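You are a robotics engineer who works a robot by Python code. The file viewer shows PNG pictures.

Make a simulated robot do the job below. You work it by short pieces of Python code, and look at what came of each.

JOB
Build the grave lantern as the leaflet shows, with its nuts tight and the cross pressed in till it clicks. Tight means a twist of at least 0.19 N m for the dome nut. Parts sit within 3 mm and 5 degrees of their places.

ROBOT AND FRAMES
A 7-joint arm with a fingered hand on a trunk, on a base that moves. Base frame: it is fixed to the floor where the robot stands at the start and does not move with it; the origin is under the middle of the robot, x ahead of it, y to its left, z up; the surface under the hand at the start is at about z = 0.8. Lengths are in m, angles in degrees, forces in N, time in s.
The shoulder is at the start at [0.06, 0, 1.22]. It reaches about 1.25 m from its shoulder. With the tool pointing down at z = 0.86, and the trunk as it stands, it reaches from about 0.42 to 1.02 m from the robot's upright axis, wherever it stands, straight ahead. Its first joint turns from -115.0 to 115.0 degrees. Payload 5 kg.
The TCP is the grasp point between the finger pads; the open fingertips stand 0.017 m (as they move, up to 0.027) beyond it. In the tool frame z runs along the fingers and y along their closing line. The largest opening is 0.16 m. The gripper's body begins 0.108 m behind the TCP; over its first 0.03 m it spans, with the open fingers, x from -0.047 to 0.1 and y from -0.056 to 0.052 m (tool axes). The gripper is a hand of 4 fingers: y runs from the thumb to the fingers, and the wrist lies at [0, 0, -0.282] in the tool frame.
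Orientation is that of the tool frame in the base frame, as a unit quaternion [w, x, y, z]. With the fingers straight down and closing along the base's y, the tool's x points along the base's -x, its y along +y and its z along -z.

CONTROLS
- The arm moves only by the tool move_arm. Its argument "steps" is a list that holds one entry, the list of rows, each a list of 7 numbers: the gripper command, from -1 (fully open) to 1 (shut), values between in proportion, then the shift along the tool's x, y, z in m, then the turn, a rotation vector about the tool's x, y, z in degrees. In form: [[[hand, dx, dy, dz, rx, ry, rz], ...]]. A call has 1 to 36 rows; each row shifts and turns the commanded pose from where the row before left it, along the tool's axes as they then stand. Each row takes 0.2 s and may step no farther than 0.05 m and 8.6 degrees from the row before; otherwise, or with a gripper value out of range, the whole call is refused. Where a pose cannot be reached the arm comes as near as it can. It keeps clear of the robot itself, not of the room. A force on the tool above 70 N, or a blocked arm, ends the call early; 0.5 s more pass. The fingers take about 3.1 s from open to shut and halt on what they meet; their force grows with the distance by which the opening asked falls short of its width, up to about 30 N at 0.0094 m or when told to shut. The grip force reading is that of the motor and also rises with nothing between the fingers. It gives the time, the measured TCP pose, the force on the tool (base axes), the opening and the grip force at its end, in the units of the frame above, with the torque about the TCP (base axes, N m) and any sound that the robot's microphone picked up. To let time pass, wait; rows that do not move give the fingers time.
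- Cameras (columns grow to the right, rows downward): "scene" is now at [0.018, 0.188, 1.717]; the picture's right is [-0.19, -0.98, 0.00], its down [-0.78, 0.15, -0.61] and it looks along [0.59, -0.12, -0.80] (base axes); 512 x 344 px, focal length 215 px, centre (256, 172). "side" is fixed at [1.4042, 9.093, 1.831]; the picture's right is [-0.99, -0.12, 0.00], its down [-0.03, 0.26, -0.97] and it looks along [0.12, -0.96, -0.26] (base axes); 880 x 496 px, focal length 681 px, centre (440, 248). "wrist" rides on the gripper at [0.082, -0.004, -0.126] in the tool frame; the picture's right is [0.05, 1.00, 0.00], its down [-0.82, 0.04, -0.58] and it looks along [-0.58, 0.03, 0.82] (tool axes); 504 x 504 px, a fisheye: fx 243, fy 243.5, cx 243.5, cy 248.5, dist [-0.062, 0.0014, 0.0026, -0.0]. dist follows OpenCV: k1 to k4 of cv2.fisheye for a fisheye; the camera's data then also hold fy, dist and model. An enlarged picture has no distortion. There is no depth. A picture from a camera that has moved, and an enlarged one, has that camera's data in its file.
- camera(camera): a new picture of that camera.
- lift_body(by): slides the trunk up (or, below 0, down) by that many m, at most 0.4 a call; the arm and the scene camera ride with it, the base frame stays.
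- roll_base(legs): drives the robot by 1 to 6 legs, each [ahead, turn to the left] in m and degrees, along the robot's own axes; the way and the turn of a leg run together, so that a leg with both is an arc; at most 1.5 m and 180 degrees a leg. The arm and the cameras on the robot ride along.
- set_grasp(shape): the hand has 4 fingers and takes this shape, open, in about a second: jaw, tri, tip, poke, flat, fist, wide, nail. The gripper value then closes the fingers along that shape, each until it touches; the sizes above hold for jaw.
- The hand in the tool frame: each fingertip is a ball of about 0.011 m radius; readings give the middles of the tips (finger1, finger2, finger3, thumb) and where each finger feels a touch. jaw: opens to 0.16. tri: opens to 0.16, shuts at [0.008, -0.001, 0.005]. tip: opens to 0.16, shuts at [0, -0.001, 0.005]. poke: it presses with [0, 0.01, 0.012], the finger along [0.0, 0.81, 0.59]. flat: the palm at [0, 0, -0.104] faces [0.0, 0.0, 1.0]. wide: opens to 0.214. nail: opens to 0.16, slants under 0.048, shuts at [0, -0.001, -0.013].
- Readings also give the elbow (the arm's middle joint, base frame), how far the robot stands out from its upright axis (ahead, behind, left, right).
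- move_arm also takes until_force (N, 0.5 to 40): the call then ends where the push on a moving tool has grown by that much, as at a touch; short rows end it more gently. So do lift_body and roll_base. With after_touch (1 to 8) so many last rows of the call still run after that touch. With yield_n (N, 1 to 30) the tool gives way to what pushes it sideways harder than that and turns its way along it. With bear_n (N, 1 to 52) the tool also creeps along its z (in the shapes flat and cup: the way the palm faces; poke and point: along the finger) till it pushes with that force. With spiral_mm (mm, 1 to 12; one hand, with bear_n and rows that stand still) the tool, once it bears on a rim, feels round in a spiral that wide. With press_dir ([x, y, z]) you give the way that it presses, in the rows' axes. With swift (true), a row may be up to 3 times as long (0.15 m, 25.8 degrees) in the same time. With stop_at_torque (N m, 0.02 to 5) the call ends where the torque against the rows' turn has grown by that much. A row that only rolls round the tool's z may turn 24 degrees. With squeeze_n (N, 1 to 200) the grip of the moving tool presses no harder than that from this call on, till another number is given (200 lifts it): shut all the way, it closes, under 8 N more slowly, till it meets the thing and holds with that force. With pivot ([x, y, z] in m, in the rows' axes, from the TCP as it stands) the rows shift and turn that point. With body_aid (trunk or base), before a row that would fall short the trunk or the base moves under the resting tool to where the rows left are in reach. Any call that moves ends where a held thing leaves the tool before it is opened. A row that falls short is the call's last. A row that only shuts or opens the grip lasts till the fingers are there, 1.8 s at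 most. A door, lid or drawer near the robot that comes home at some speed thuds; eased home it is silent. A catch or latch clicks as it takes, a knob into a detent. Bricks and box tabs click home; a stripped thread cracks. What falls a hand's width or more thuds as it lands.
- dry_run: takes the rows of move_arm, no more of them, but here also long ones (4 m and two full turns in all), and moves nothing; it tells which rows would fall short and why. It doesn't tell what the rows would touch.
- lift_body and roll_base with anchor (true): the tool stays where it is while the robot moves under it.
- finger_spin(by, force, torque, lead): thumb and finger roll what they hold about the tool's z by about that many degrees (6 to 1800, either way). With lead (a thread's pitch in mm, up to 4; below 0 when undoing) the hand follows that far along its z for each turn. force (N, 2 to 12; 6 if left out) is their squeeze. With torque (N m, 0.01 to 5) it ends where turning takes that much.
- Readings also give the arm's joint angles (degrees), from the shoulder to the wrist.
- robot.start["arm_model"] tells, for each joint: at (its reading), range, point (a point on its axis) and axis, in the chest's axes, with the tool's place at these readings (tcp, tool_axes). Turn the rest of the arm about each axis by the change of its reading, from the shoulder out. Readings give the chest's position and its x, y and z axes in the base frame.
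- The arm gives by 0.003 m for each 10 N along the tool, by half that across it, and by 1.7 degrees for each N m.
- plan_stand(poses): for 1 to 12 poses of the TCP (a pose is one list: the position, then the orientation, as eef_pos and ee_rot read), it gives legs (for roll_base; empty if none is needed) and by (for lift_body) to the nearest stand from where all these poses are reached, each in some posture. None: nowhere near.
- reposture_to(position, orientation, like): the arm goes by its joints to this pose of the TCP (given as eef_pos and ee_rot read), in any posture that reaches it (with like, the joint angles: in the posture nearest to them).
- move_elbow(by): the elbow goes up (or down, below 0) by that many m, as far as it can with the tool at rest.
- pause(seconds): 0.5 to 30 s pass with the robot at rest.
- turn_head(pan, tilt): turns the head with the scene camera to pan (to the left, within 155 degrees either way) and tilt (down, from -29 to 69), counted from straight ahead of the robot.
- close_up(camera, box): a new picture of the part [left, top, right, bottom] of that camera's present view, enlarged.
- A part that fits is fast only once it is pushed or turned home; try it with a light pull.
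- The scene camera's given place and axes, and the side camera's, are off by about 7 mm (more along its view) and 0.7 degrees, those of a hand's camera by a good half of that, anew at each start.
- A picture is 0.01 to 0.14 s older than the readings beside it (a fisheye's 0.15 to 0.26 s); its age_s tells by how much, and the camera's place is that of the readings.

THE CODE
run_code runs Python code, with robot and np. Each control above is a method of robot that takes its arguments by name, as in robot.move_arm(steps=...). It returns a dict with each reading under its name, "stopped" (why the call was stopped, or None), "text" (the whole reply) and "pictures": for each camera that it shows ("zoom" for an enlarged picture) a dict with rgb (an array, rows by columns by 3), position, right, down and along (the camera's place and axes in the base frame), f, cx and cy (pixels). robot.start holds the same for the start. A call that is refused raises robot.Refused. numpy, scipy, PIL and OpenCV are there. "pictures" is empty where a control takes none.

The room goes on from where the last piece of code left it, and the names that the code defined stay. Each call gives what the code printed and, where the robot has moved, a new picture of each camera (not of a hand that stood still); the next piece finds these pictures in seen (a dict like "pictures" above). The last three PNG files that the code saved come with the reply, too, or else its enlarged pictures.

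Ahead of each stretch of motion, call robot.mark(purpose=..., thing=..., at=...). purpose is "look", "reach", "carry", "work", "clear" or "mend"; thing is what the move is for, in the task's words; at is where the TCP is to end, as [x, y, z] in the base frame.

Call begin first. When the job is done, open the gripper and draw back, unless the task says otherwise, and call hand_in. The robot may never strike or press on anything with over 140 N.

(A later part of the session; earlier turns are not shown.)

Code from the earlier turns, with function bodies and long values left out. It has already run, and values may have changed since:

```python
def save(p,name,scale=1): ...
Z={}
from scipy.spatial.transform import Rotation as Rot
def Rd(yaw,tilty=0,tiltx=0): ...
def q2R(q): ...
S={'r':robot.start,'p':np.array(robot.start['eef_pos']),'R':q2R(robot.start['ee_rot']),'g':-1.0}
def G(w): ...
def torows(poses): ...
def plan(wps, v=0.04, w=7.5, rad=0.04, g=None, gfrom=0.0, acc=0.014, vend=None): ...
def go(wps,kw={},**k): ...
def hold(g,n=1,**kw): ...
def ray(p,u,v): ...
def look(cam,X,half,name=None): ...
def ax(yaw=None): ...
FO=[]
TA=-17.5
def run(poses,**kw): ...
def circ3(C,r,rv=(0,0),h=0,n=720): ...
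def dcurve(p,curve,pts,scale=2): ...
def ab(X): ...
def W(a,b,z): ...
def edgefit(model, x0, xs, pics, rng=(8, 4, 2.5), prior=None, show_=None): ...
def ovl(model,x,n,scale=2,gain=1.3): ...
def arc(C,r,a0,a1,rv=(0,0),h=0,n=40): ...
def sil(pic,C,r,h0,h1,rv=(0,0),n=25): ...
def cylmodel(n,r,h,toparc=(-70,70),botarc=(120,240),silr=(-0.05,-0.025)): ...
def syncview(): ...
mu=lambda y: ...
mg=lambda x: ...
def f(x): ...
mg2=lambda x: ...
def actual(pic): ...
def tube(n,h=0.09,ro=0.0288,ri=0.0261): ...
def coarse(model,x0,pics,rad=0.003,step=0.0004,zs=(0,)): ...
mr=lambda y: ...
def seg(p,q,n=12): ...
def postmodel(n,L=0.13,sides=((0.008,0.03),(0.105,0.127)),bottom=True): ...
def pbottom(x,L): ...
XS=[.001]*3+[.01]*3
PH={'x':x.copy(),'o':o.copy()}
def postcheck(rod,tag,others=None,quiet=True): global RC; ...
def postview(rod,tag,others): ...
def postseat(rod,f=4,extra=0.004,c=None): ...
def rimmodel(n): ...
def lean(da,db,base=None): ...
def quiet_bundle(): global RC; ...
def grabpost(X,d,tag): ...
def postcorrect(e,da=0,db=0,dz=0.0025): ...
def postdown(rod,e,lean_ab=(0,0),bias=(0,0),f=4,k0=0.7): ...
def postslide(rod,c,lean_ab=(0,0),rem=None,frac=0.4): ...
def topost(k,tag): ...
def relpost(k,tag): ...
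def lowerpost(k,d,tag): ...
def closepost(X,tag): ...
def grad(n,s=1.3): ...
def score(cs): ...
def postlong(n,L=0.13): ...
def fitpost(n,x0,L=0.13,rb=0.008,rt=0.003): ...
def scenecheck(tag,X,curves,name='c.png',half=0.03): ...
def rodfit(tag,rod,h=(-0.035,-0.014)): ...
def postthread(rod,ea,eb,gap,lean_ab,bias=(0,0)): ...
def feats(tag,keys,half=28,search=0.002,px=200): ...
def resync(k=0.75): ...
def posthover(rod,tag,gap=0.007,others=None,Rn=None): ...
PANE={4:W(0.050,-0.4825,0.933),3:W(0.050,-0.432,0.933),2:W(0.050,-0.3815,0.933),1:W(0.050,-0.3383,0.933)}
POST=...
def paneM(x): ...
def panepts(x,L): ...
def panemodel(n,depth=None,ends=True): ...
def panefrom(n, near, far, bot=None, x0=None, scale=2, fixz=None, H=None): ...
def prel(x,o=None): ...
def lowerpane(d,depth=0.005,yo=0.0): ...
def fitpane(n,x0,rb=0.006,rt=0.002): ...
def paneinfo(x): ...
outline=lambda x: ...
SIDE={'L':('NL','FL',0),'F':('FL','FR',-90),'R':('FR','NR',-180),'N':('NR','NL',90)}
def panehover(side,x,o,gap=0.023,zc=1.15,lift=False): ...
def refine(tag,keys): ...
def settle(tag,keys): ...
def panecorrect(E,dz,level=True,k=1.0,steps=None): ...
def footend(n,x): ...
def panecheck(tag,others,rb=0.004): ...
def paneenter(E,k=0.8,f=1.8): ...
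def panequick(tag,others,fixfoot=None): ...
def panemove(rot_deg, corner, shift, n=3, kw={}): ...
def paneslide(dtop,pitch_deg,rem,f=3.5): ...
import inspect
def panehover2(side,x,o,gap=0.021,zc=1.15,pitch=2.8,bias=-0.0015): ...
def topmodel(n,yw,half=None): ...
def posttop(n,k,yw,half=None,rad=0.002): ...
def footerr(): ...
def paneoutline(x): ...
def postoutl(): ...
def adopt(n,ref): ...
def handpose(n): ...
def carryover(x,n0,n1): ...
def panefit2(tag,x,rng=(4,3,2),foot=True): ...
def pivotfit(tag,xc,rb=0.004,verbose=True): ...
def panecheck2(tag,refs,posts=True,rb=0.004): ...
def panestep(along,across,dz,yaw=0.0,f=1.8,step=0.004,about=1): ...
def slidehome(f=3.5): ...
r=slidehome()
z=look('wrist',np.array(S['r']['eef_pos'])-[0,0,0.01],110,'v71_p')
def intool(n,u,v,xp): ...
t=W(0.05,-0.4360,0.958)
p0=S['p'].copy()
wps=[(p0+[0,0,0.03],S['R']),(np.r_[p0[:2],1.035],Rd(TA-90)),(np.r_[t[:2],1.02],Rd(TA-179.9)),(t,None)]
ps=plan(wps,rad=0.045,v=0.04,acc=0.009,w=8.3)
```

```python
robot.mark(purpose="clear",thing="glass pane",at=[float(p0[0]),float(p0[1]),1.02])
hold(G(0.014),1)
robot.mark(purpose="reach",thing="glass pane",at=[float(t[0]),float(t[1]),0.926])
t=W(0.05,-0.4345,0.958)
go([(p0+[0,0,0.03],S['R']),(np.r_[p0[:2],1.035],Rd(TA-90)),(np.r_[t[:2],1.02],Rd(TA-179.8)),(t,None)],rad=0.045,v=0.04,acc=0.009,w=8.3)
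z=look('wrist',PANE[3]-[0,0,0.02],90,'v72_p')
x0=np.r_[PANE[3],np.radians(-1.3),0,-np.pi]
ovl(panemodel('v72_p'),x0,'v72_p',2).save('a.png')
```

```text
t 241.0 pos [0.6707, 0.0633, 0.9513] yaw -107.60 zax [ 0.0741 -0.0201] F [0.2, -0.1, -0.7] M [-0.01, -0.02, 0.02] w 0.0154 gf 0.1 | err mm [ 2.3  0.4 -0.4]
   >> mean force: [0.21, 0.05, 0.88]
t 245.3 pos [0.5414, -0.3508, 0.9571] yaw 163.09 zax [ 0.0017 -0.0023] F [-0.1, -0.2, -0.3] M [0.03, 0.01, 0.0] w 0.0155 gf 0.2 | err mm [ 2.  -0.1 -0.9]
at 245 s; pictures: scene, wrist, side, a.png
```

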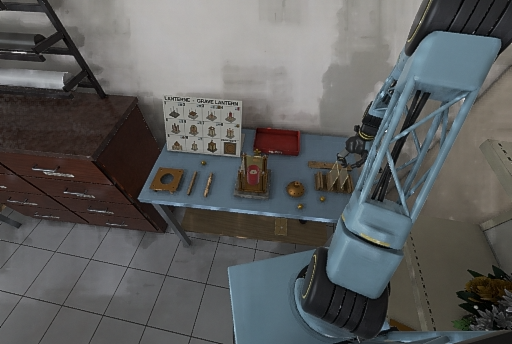

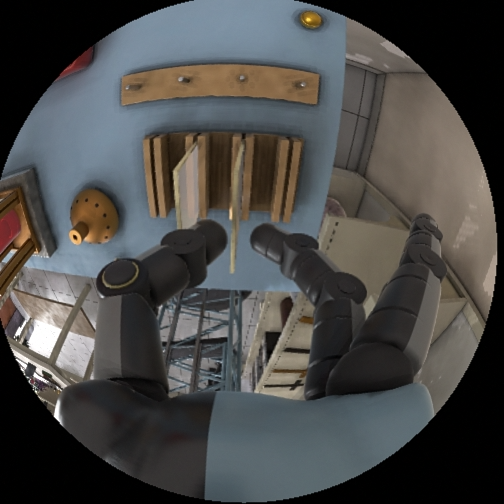

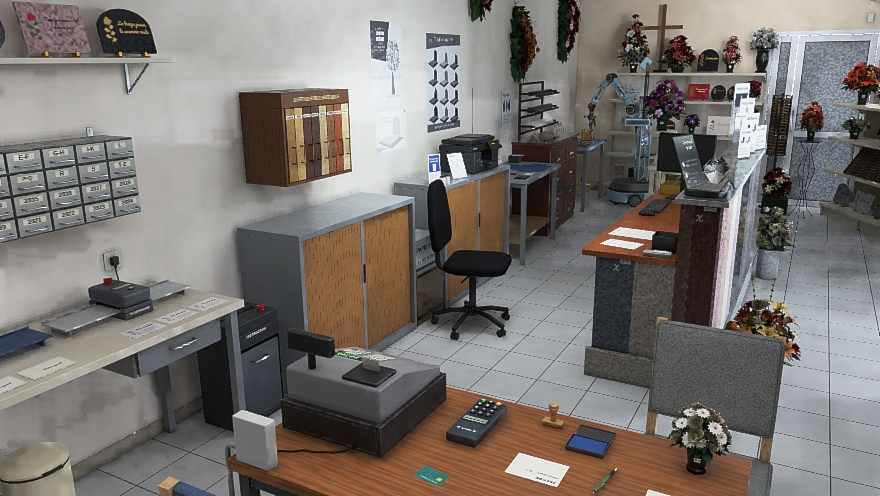

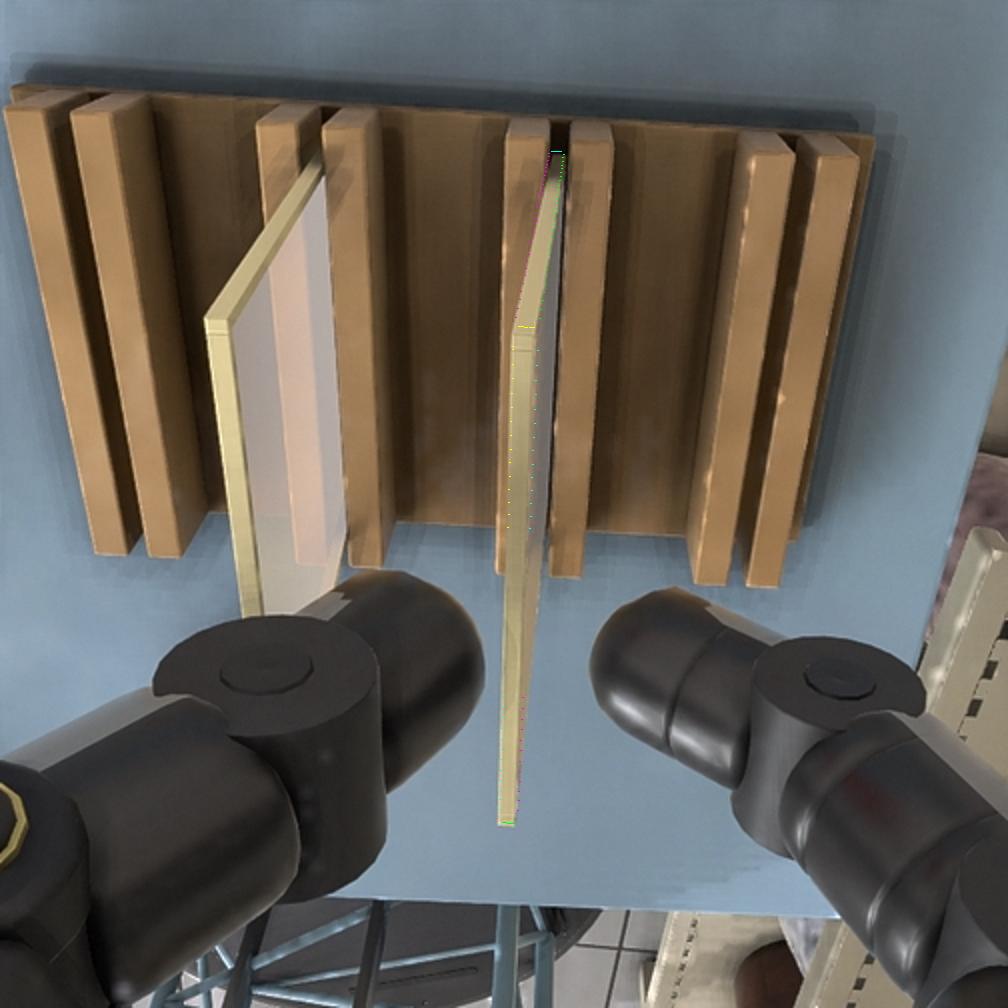

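```python
def takepane(tag,tag2,near,far,x0,side,yo=-0.002,depth=0.0068):
    x=panefrom(tag+'_p',near,far,None,x0); paneinfo(x); d=prel(x); assert abs(x[2]-0.933)<0.0035
    ey=q2R(S['r']['ee_rot']).apply([0,1,0]); sh=np.r_[(d-yo*ey)[:2],0]; p0=S['p'].copy(); dz=-d[2]+depth; n=7
    r=run([(p0+sh*min(1,(i+1)/2)+[0,0,-dz*(i+1)/n],S['R'],S['g']) for i in range(n)],until_force=2.5)
    if r['stopped']: return None
    r=run([(S['p'],S['R'],1.0)],squeeze_n=14)
    if not(abs(r['width'])<0.004 and np.linalg.norm(r['contact_force'])<3.5): return None
    n_,f_,yw=SIDE[side]; mid=(POST[n_]+POST[f_])/2
    robot.mark(purpose="carry",thing="glass pane",at=[float(mid[0]),float(mid[1]),0.954])
    p0=S['p'].copy(); r=run([(p0+[0,0,h],S['R'],1.0) for h in(0.004,0.011,0.021,0.033,0.045,0.055,0.06)])
    look('wrist',np.array(S['r']['eef_pos'])-[0,0,0.025],100,tag2+'_p'); return x
x=takepane('v72','v73',(524,332),(507,826),x0,'R',yo=-0.0025)
save(Z['v73_p'],'a.png',2)
```

```text
pane top [ 0.0494 -0.4318  0.9331] rot [  -1.3     0.   -179.98] foot corners [ 0.0924 -0.4347  0.8061] [ 0.0064 -0.4347  0.8061]
pane top [ 0.0494 -0.4318  0.9331] rot [  -1.3       0.     -179.9827] in tool mm [-2.6138 -2.2497 23.9942]
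t 247.1 pos [0.5397, -0.3503, 0.9283] yaw 163.09 zax [ 0.0017 -0.0023] F [0.1, 0.6, -0.8] M [0.0, 0.03, 0.0] w 0.0155 gf 0.0 | err mm [ 2.8 -0.1  1.1]
t 248.7 pos [0.5395, -0.3502, 0.928] yaw 163.09 zax [ 0.0017 -0.0023] F [-0.6, -0.7, 0.0] M [-0.03, 0.0, -0.02] w 0.0011 gf 13.5 | err mm [2.6 0.  0.8]
   >> mean force: [-0.07, -0.21, 0.39]
   >> touch: [-, [0.0003, 0.0004, 0.0062], -, [-0.0007, -0.0029, 0.003]]
t 250.6 pos [0.5373, -0.3501, 0.9876] yaw 163.09 zax [ 0.0017 -0.0023] F [0.7, -0.4, -1.7] M [0.02, 0.0, 0.01] w 0.0008 gf 14.0 | err mm [0.4 0.1 0.4]
   >> touch: [-, [0.0003, -0.0004, 0.0052], -, [-0.0003, -0.0027, 0.0044]]
at 251 s; pictures: scene, wrist, side, a.png
```

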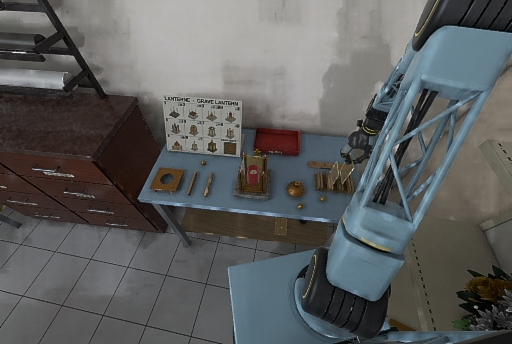

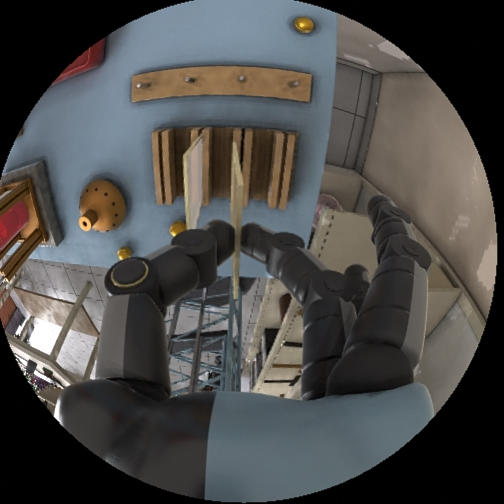

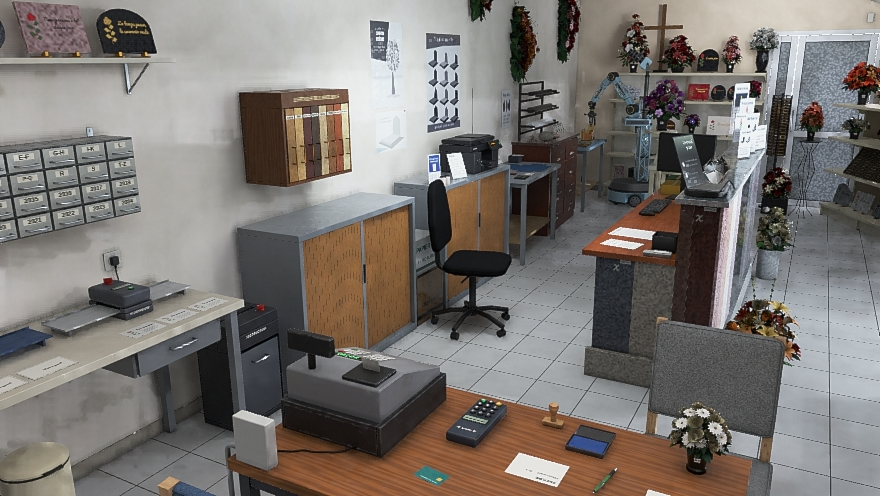

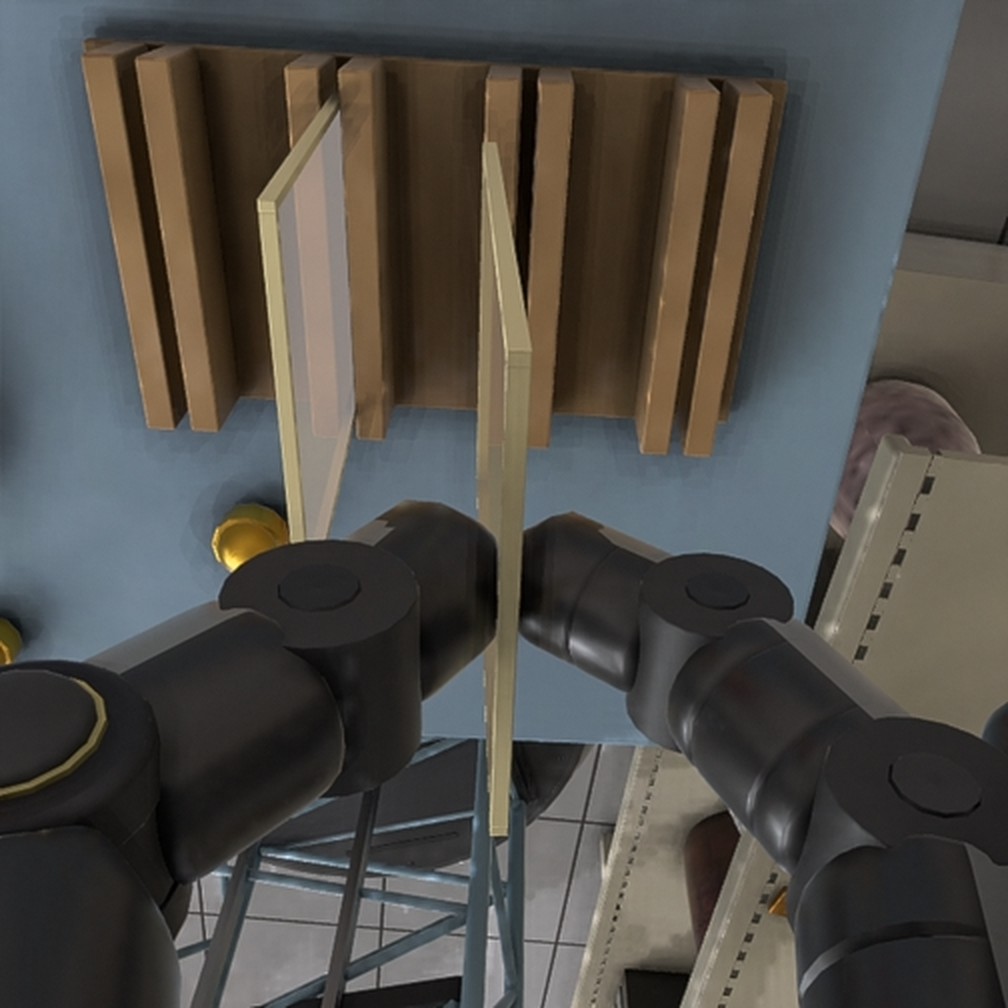

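```python
def inhand(n,near,far,bot,yw):
    x=np.r_[np.array(S['r']['eef_pos'])+[0,0,0.007],0,0,np.radians(yw)]
    x=panefrom(n,near,far,bot,x); x=edgefit(panemodel(n),x,XS,[n],rng=(2,1.5)); paneinfo(x); prel(x); return x
x1=inhand('v73_p',(520,351),(499,836),(490,142),-180)
panehover2('R',x1,np.array(S['r']['eef_pos']),bias=-0.0005)
PH['x']=x1.copy(); PH['ref']='v73_p'
E=panecheck2('v74',['rodNL','rodFL','rodFR','rodNR'])
```

```text
edgefit median px 0.23
pane top [ 0.0498 -0.434   0.9946] rot [   3.87   -0.28 -179.69] foot corners [ 0.0934 -0.4252  0.8681] [ 0.0074 -0.4256  0.8676]
pane top [ 0.0498 -0.434   0.9946] rot [   3.8741   -0.28   -179.6914] in tool mm [ 1.9659 -0.5303 -6.9683]
t 254.7 pos [0.6008, 0.0344, 1.1054] yaw 162.17 zax [ 0.0241 -0.0786] F [-0.1, 0.3, -0.7] M [-0.01, -0.01, -0.01] w 0.0008 gf 13.5 | err mm [ 0.6  2.1 -1.1]
   >> touch: [-, [0.0004, -0.0002, 0.0059], -, [-0.0004, -0.0026, 0.0041]]
refs ['rodNL', 'rodFL'] dp [ 0.1 -0.   0.1] [ 0.03 -0.02 -0.01]
edgefit median px 0.34
slip: across 0.40 mm, pitch/roll/yaw [-0.09 -0.71  0.2 ]
pane top [-0.0071 -0.0493  1.1128] rot [   0.84   -2.8  -180.21] foot corners [ 0.0421 -0.0476  0.988 ] [-0.0438 -0.0473  0.9838]
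edgefit median px 0.11
post FR [ 0.0494 -0.0503  0.9635] was [ 0.0497 -0.0501  0.9635] yaw 0.1
edgefit median px 0.04
post NR [-0.0493 -0.0496  0.9635] was [-0.0494 -0.0498  0.9635] yaw 0.1
near: play 1.33 across -2.65 up 24.55 | far: play -0.51 across -2.31 up 20.34
at 255 s; pictures: scene, wrist, side, a.png
```

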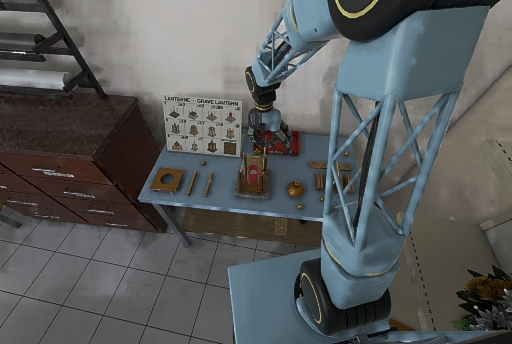

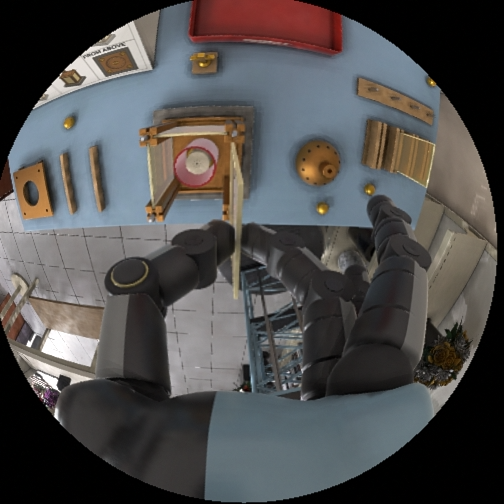

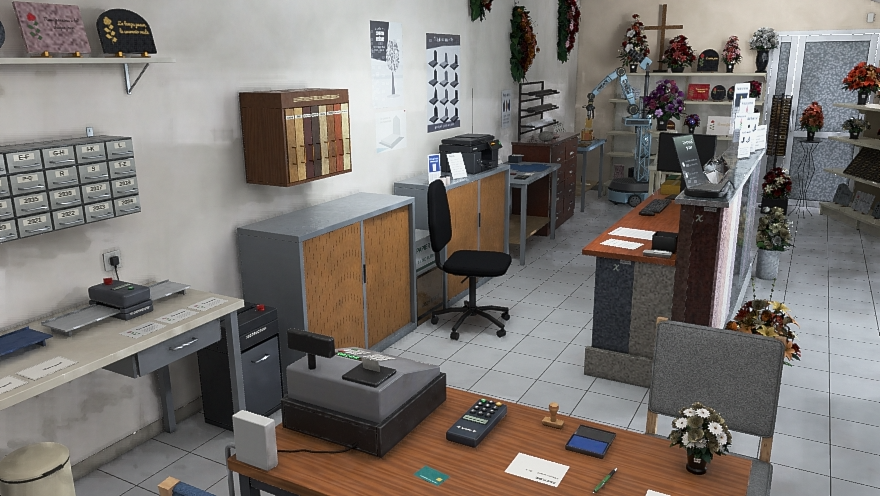

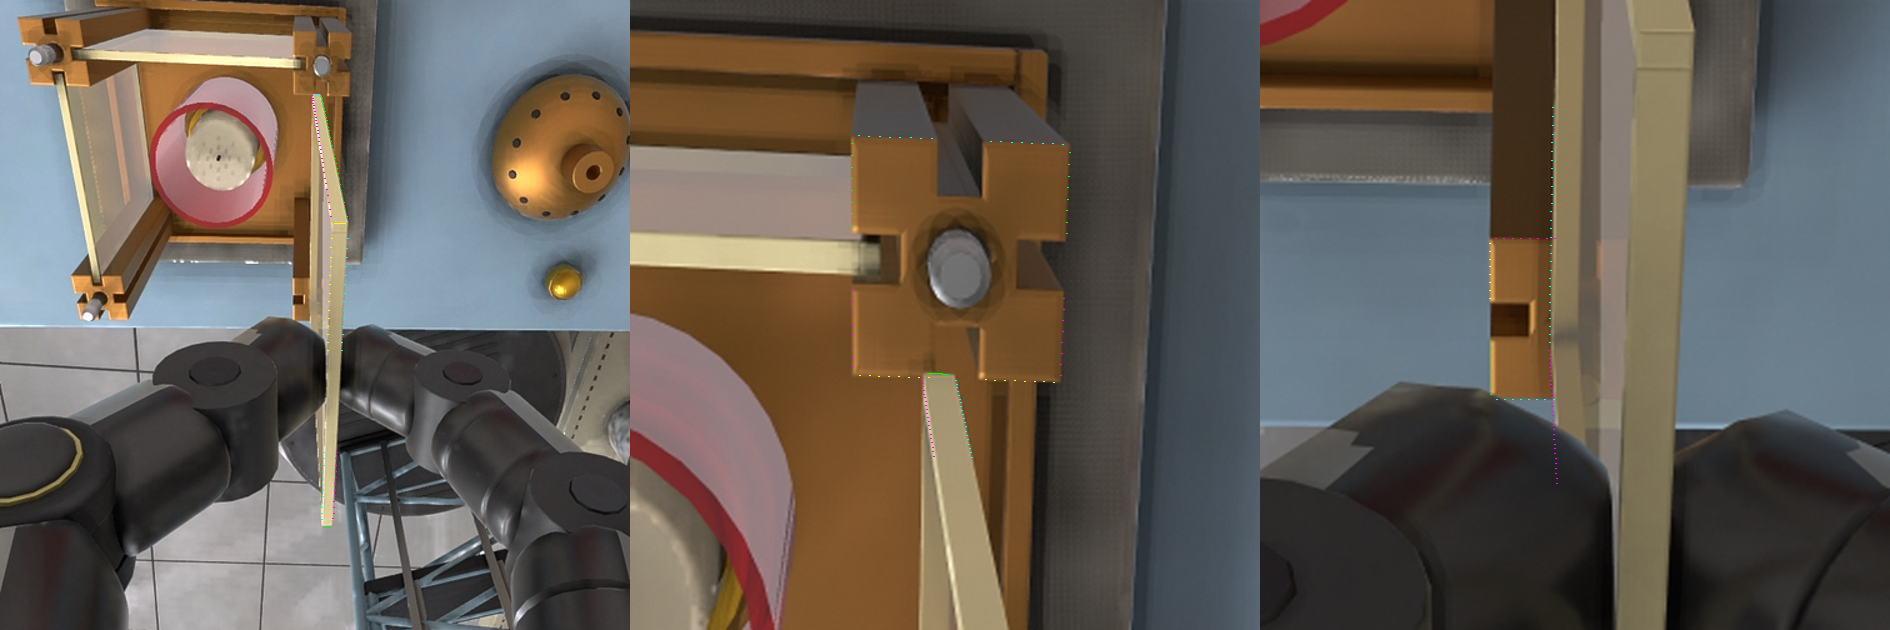

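```python
mid=(POST['FR']+POST['NR'])/2
robot.mark(purpose="work",thing="glass pane",at=[float(mid[0]),float(mid[1]),0.953])
panestep(-0.0015,0.0020,0.0175,yaw=0)
E=panecheck2('v75',['rodNL','rodFL','rodFR'])
```

```text
t 256.1 pos [0.6016, 0.0295, 1.0882] yaw 162.17 zax [ 0.0241 -0.0786] F [1.0, 0.3, -1.0] M [-0.03, 0.01, 0.01] w 0.0008 gf 13.9 | err mm [ 0.6 -0.4 -0.8]
   >> touch: [-, [0.0002, -0.0007, 0.005], -, [0.0, -0.0034, 0.0039]]
refs ['rodFL'] dp [-0.4  0.3  0.1] [0.28 0.28 0.11]
edgefit median px 0.32
slip: across -0.37 mm, pitch/roll/yaw [ 1.7  -0.28  0.19]
pane top [-0.0056 -0.0517  1.0943] rot [   1.27   -4.11 -179.91] foot corners [ 0.0464 -0.0488  0.9707] [-0.0394 -0.0489  0.9646]
edgefit median px 0.68
post FR [ 0.0497 -0.0491  0.9635] was [ 0.0494 -0.0503  0.9635] yaw 0.4
edgefit median px 0.10
post NR [-0.048  -0.0489  0.9635] was [-0.0493 -0.0496  0.9635] yaw 0.8
near: play -2.68 across -0.24 up 7.24 | far: play 2.59 across -0.01 up 1.07
at 256 s; pictures: scene, wrist, side, a.png
```

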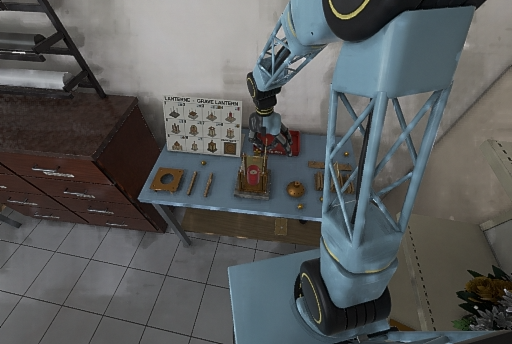

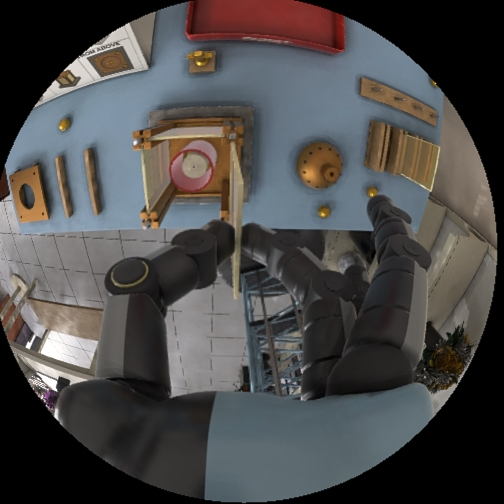

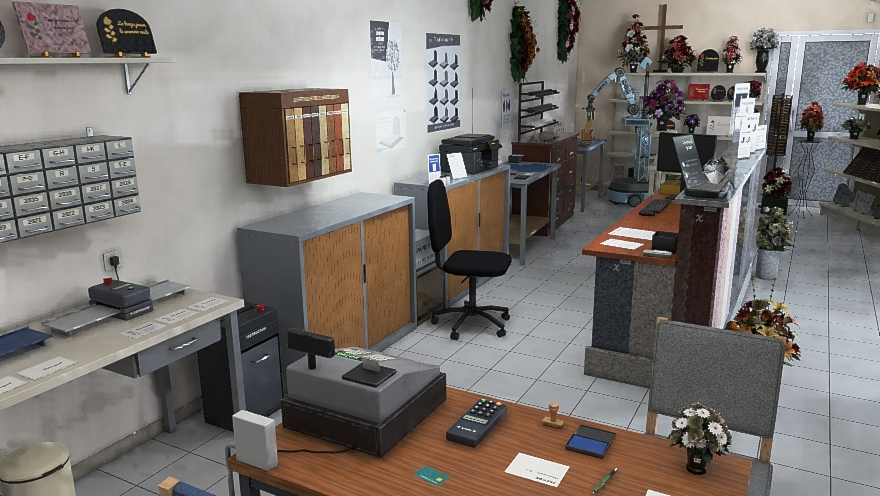

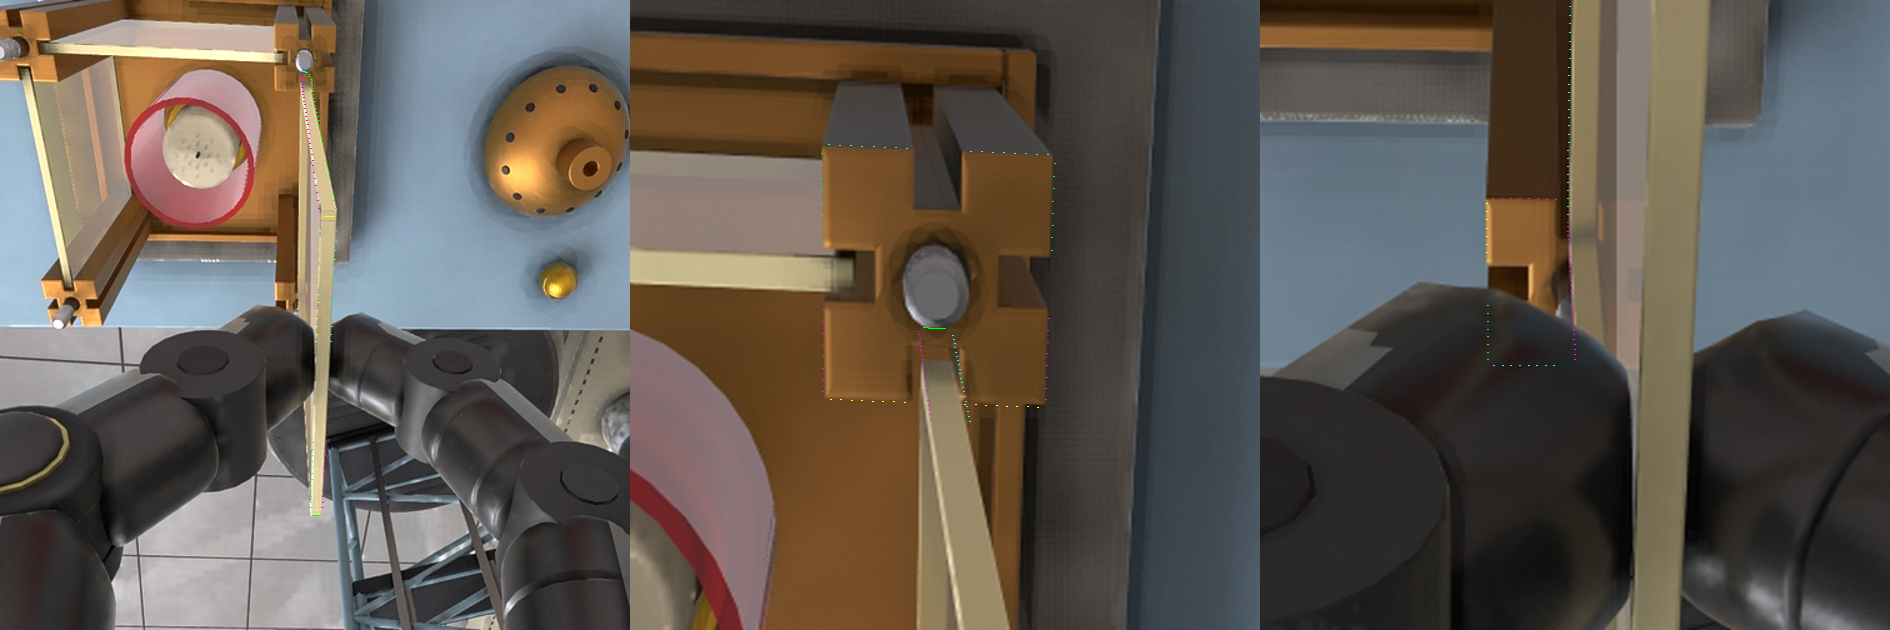

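```python
src=inspect.getsource(pivotfit).replace("def pivotfit(tag,xc,rb=0.004,verbose=True):","def pivotfit(tag,xc,rb=0.004,verbose=True,rp=0.0016):").replace("for u in np.arange(-rb,rb,.0001)/PHt","for u in np.arange(-rp,rp,.0001)/PHt")
exec(src)
FO[:]=[o for o in FO if not o[1].startswith('v75_')]
PH['x']=x1.copy(); PH['ref']='v73_p'; POST['FR']=W(0.0494,-0.0503,0.9635); POST['NR']=W(-0.0493,-0.0496,0.9635)
E=panecheck2('v75',[])
```

```text
edgefit median px 0.41
slip: across 0.03 mm, pitch/roll/yaw [ 0.05 -0.97  0.29]
pane top [-0.004  -0.0521  1.0937] rot [   1.06   -2.93 -180.11] foot corners [ 0.0455 -0.0499  0.9691] [-0.0404 -0.0497  0.9647]
edgefit median px 0.15
post FR [ 0.0517 -0.0501  0.9635] was [ 0.0494 -0.0503  0.9635] yaw 0.3
edgefit median px 0.14
post NR [-0.0481 -0.0498  0.9635] was [-0.0493 -0.0496  0.9635] yaw 0.6
near: play 0.22 across -0.23 up 5.56 | far: play 1.69 across -0.09 up 1.16
at 256 s; pictures: a.png
```

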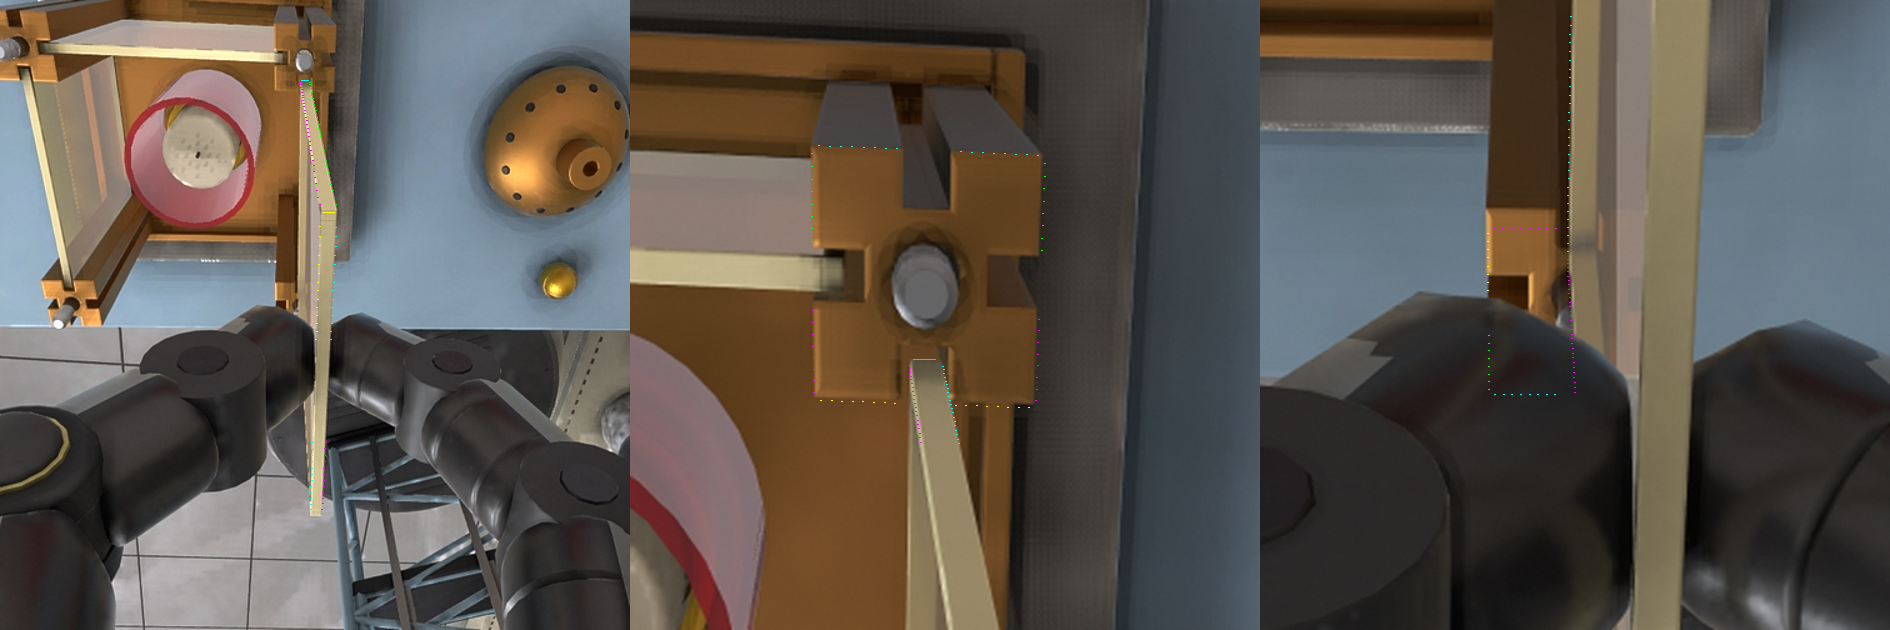

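```python
def panefeed(seq,f=1.8,yaw=0):
    ex,ey=ax(TA+SIDE[PH['side']][2]); p0=S['p'].copy(); R=Rot.from_euler('z',yaw,degrees=True)*S['R']
    return run([(p0+a*1e-3*ex+c*1e-3*ey+[0,0,-d*1e-3],R,S['g']) for a,c,d in seq],until_force=f)
panefeed([(0,0.1,2),(0,0.1,4),(0.3,0.1,5.2),(0.9,0.1,6.2),(1.0,0.1,8),(0.8,0.1,10),(0.6,0.1,13),(0.4,0.1,16)])
POST['FR']=W(0.0505,-0.0502,0.9635); POST['NR']=W(-0.048,-0.0497,0.9635)
E=panecheck2('v76',[])
```

```text
t 258.1 pos [0.6008, 0.0307, 1.0814] yaw 162.17 zax [ 0.0261 -0.0789] F [0.3, -0.1, -0.1] M [0.02, -0.03, 0.0] w 0.001 gf 14.0 | err mm [ 0.8  0.6 -0. ]
   >> touch: [-, [0.0002, 0.0007, 0.0042], -, [0.0003, -0.0018, 0.004]]
   >> stopped in row 7: the force on the tool changed by as much as was asked; the commanded pose now lies on the row's line, as far along as the tool got
edgefit median px 0.32
slip: across 0.70 mm, pitch/roll/yaw [ 0.73 -0.88 -0.1 ]
pane top [-0.005  -0.0529  1.0881] rot [   1.95   -3.78 -180.19] foot corners [ 0.0462 -0.0488  0.9643] [-0.0396 -0.0484  0.9586]
edgefit median px 0.11
post FR [ 0.0507 -0.0496  0.9635] was [ 0.0505 -0.0502  0.9635] yaw 0.3
edgefit median px 0.10
post NR [-0.0486 -0.0491  0.9635] was [-0.048  -0.0497  0.9635] yaw -0.8
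near: play -1.53 across -0.88 up 0.77 | far: play 2.96 across -0.69 up -4.88
at 258 s; pictures: scene, wrist, side, a.png
```

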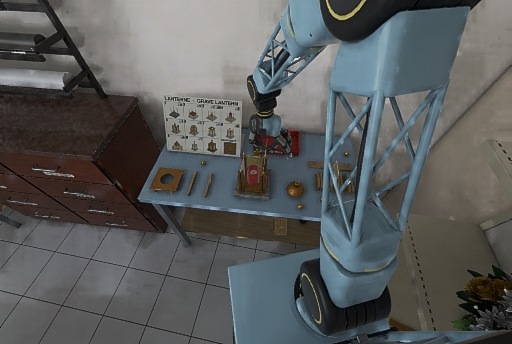

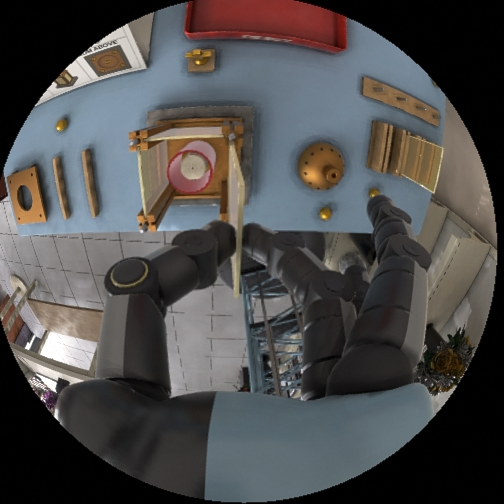

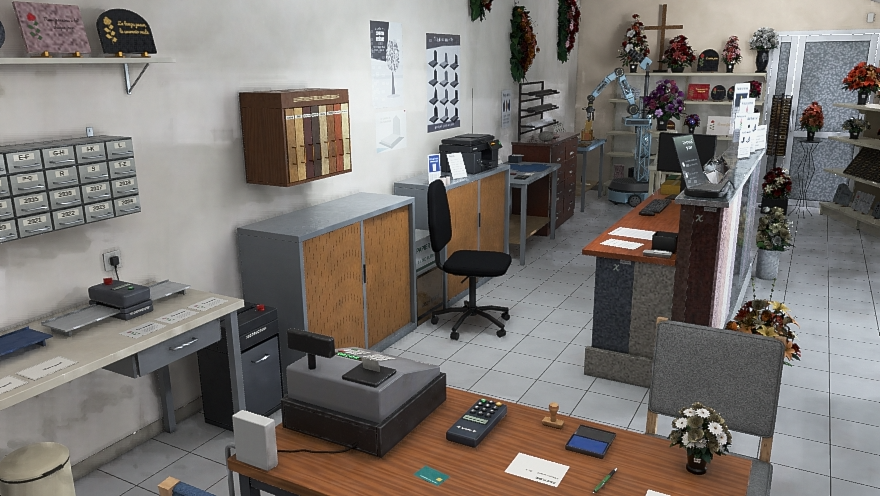

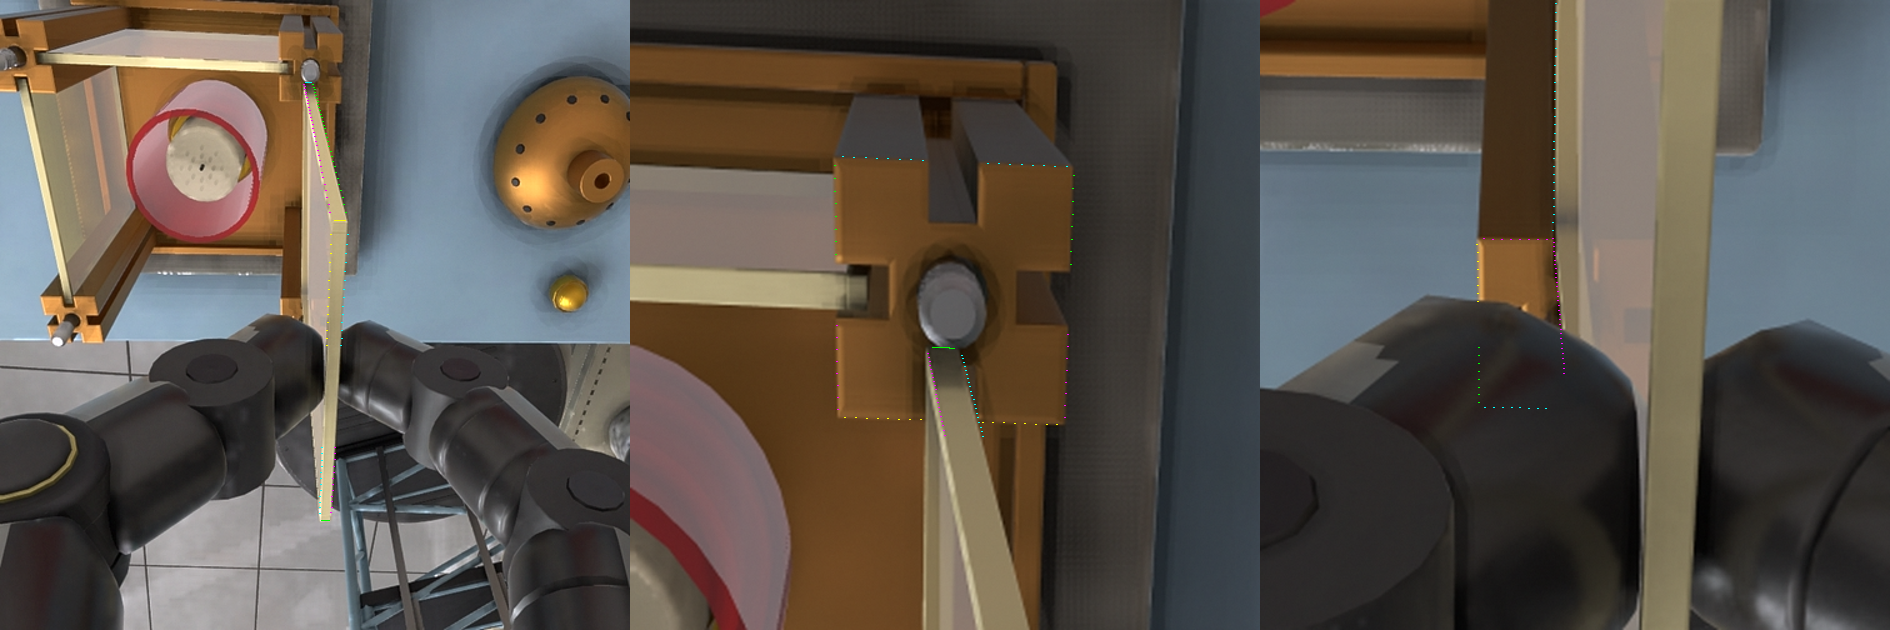

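```python
robot.mark(purpose="mend",thing="glass pane",at=[float(mid[0]),float(mid[1]),1.082])
panefeed([(0.5,0.2,-1.0),(2.0,0.6,-1.2),(3.2,0.9,-1.0)],f=2.5)
E=panecheck2('v77',[])
```

```text
t 259.1 pos [0.5975, 0.0305, 1.0817] yaw 162.17 zax [ 0.0261 -0.0789] F [-0.5, 0.1, -0.8] M [-0.01, -0.03, 0.01] w 0.001 gf 14.1 | err mm [ 0.8  0.3 -0.7]
   >> touch: [-, [0.0007, 0.0018, 0.0044], -, [0.0005, -0.0017, 0.0039]]
edgefit median px 0.26
slip: across 0.09 mm, pitch/roll/yaw [-0.23 -0.11  0.14]
pane top [-0.0082 -0.0534  1.088 ] rot [   2.06   -3.55 -180.05] foot corners [ 0.0425 -0.0489  0.964 ] [-0.0433 -0.0487  0.9587]
edgefit median px 0.10
post FR [ 0.0498 -0.0502  0.9635] was [ 0.0507 -0.0496  0.9635] yaw 0.3
edgefit median px 0.09
post NR [-0.049  -0.0499  0.9635] was [-0.0486 -0.0491  0.9635] yaw 0.7
near: play 1.24 across -1.30 up 0.49 | far: play -0.31 across -1.12 up -4.83
at 259 s; pictures: scene, wrist, side, a.png
```

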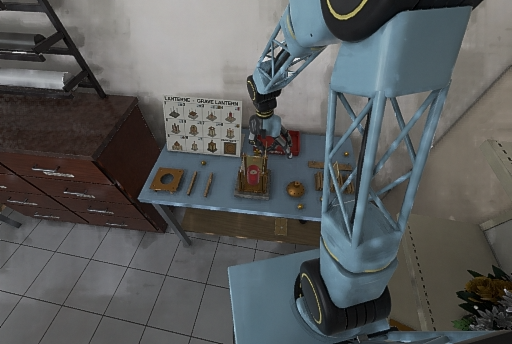

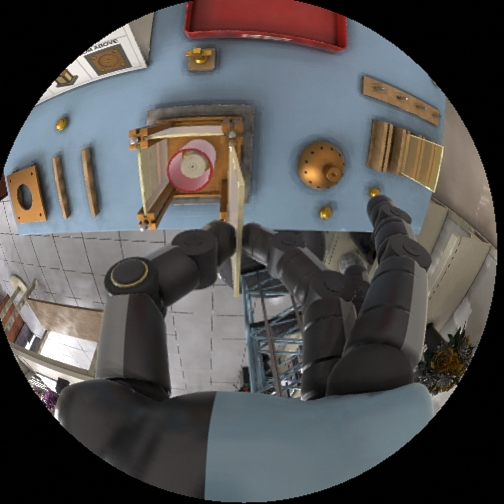

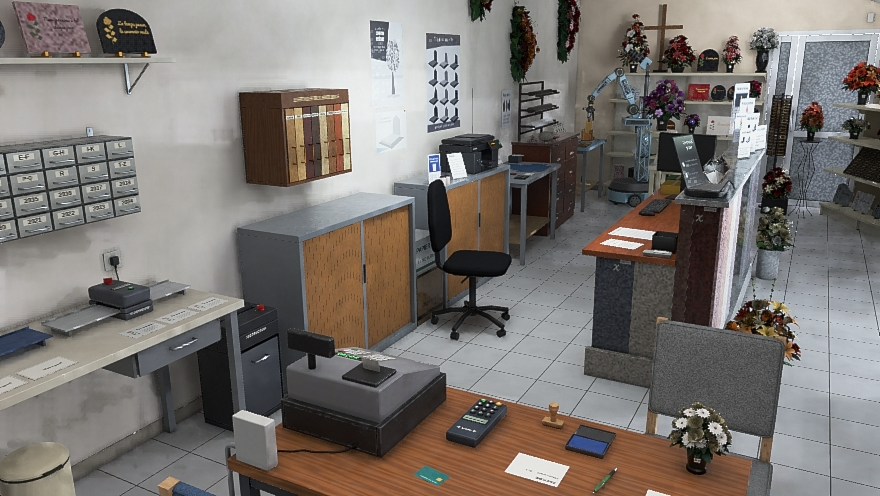

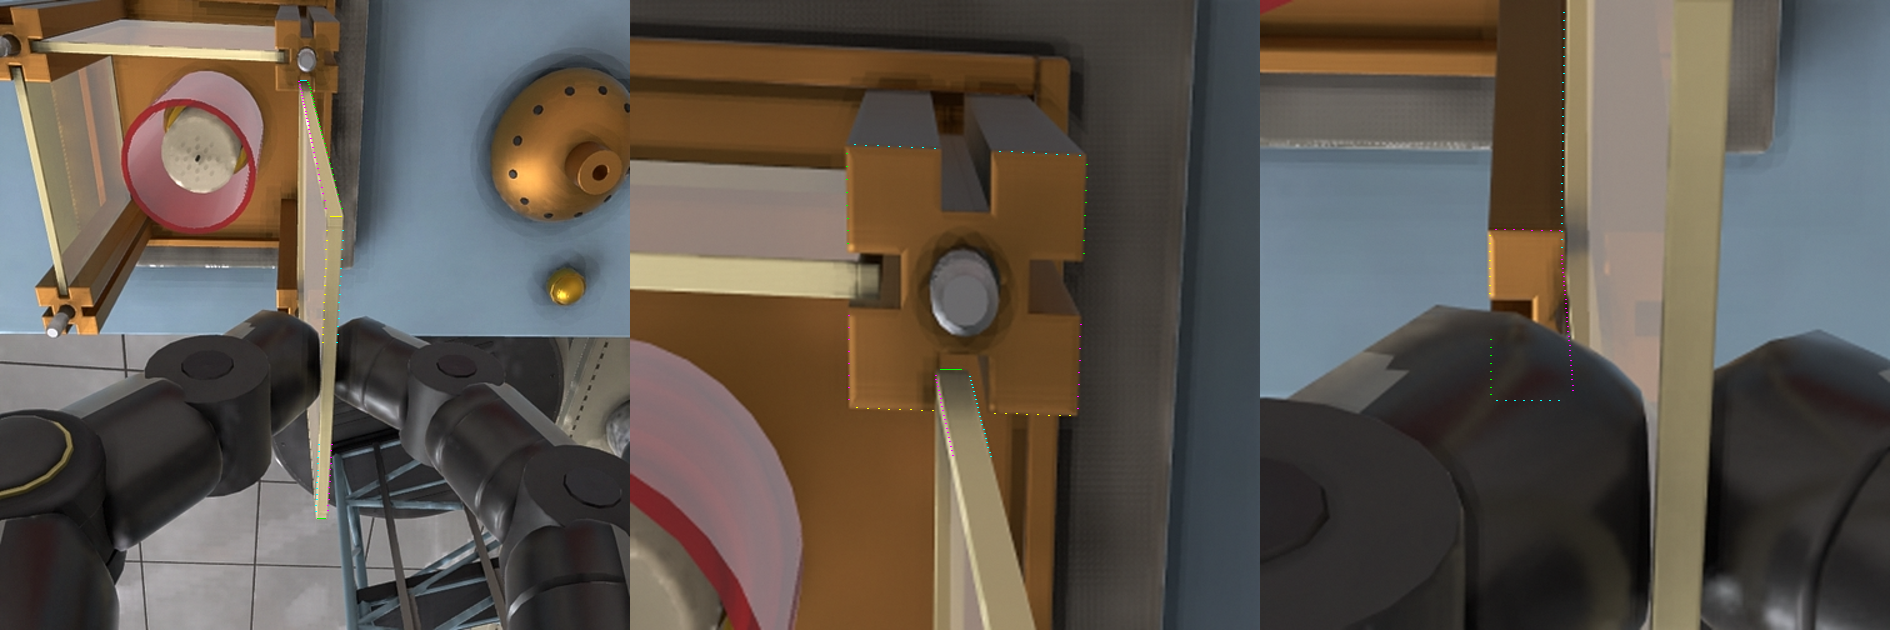

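```python
robot.mark(purpose="work",thing="glass pane",at=[float(mid[0]),float(mid[1]),0.953])
panefeed([(0,0.6,-0.8),(0,1.4,-0.8),(0,1.5,0.3),(0,1.5,1.6),(0,1.5,3),(-0.1,1.5,5),(-0.2,1.5,7.5)],f=1.8)
E=panecheck2('v78',[])
```

```text
t 261.1 pos [0.5963, 0.0288, 1.0745] yaw 162.17 zax [ 0.0261 -0.0789] F [0.4, 0.1, -1.2] M [0.0, -0.02, -0.01] w 0.001 gf 13.8 | err mm [-0.2  0.1 -0.4]
   >> touch: [-, [-0.0004, 0.0006, 0.0045], -, [0.0003, -0.0015, 0.0033]]
edgefit median px 0.21
slip: across -0.18 mm, pitch/roll/yaw [ 0.19 -0.83 -0.31]
pane top [-0.0085 -0.0559  1.0817] rot [   2.89   -3.74 -180.34] foot corners [ 0.0427 -0.0498  0.9579] [-0.0431 -0.0491  0.9523]
edgefit median px 0.10
post FR [ 0.0507 -0.0496  0.9635] was [ 0.0498 -0.0502  0.9635] yaw 0.1
edgefit median px 0.07
post NR [-0.0495 -0.0489  0.9635] was [-0.049  -0.0499  0.9635] yaw -0.3
near: play 1.93 across 0.19 up -5.58 | far: play 0.45 across 0.21 up -11.16
at 261 s; pictures: scene, wrist, side, a.png
```

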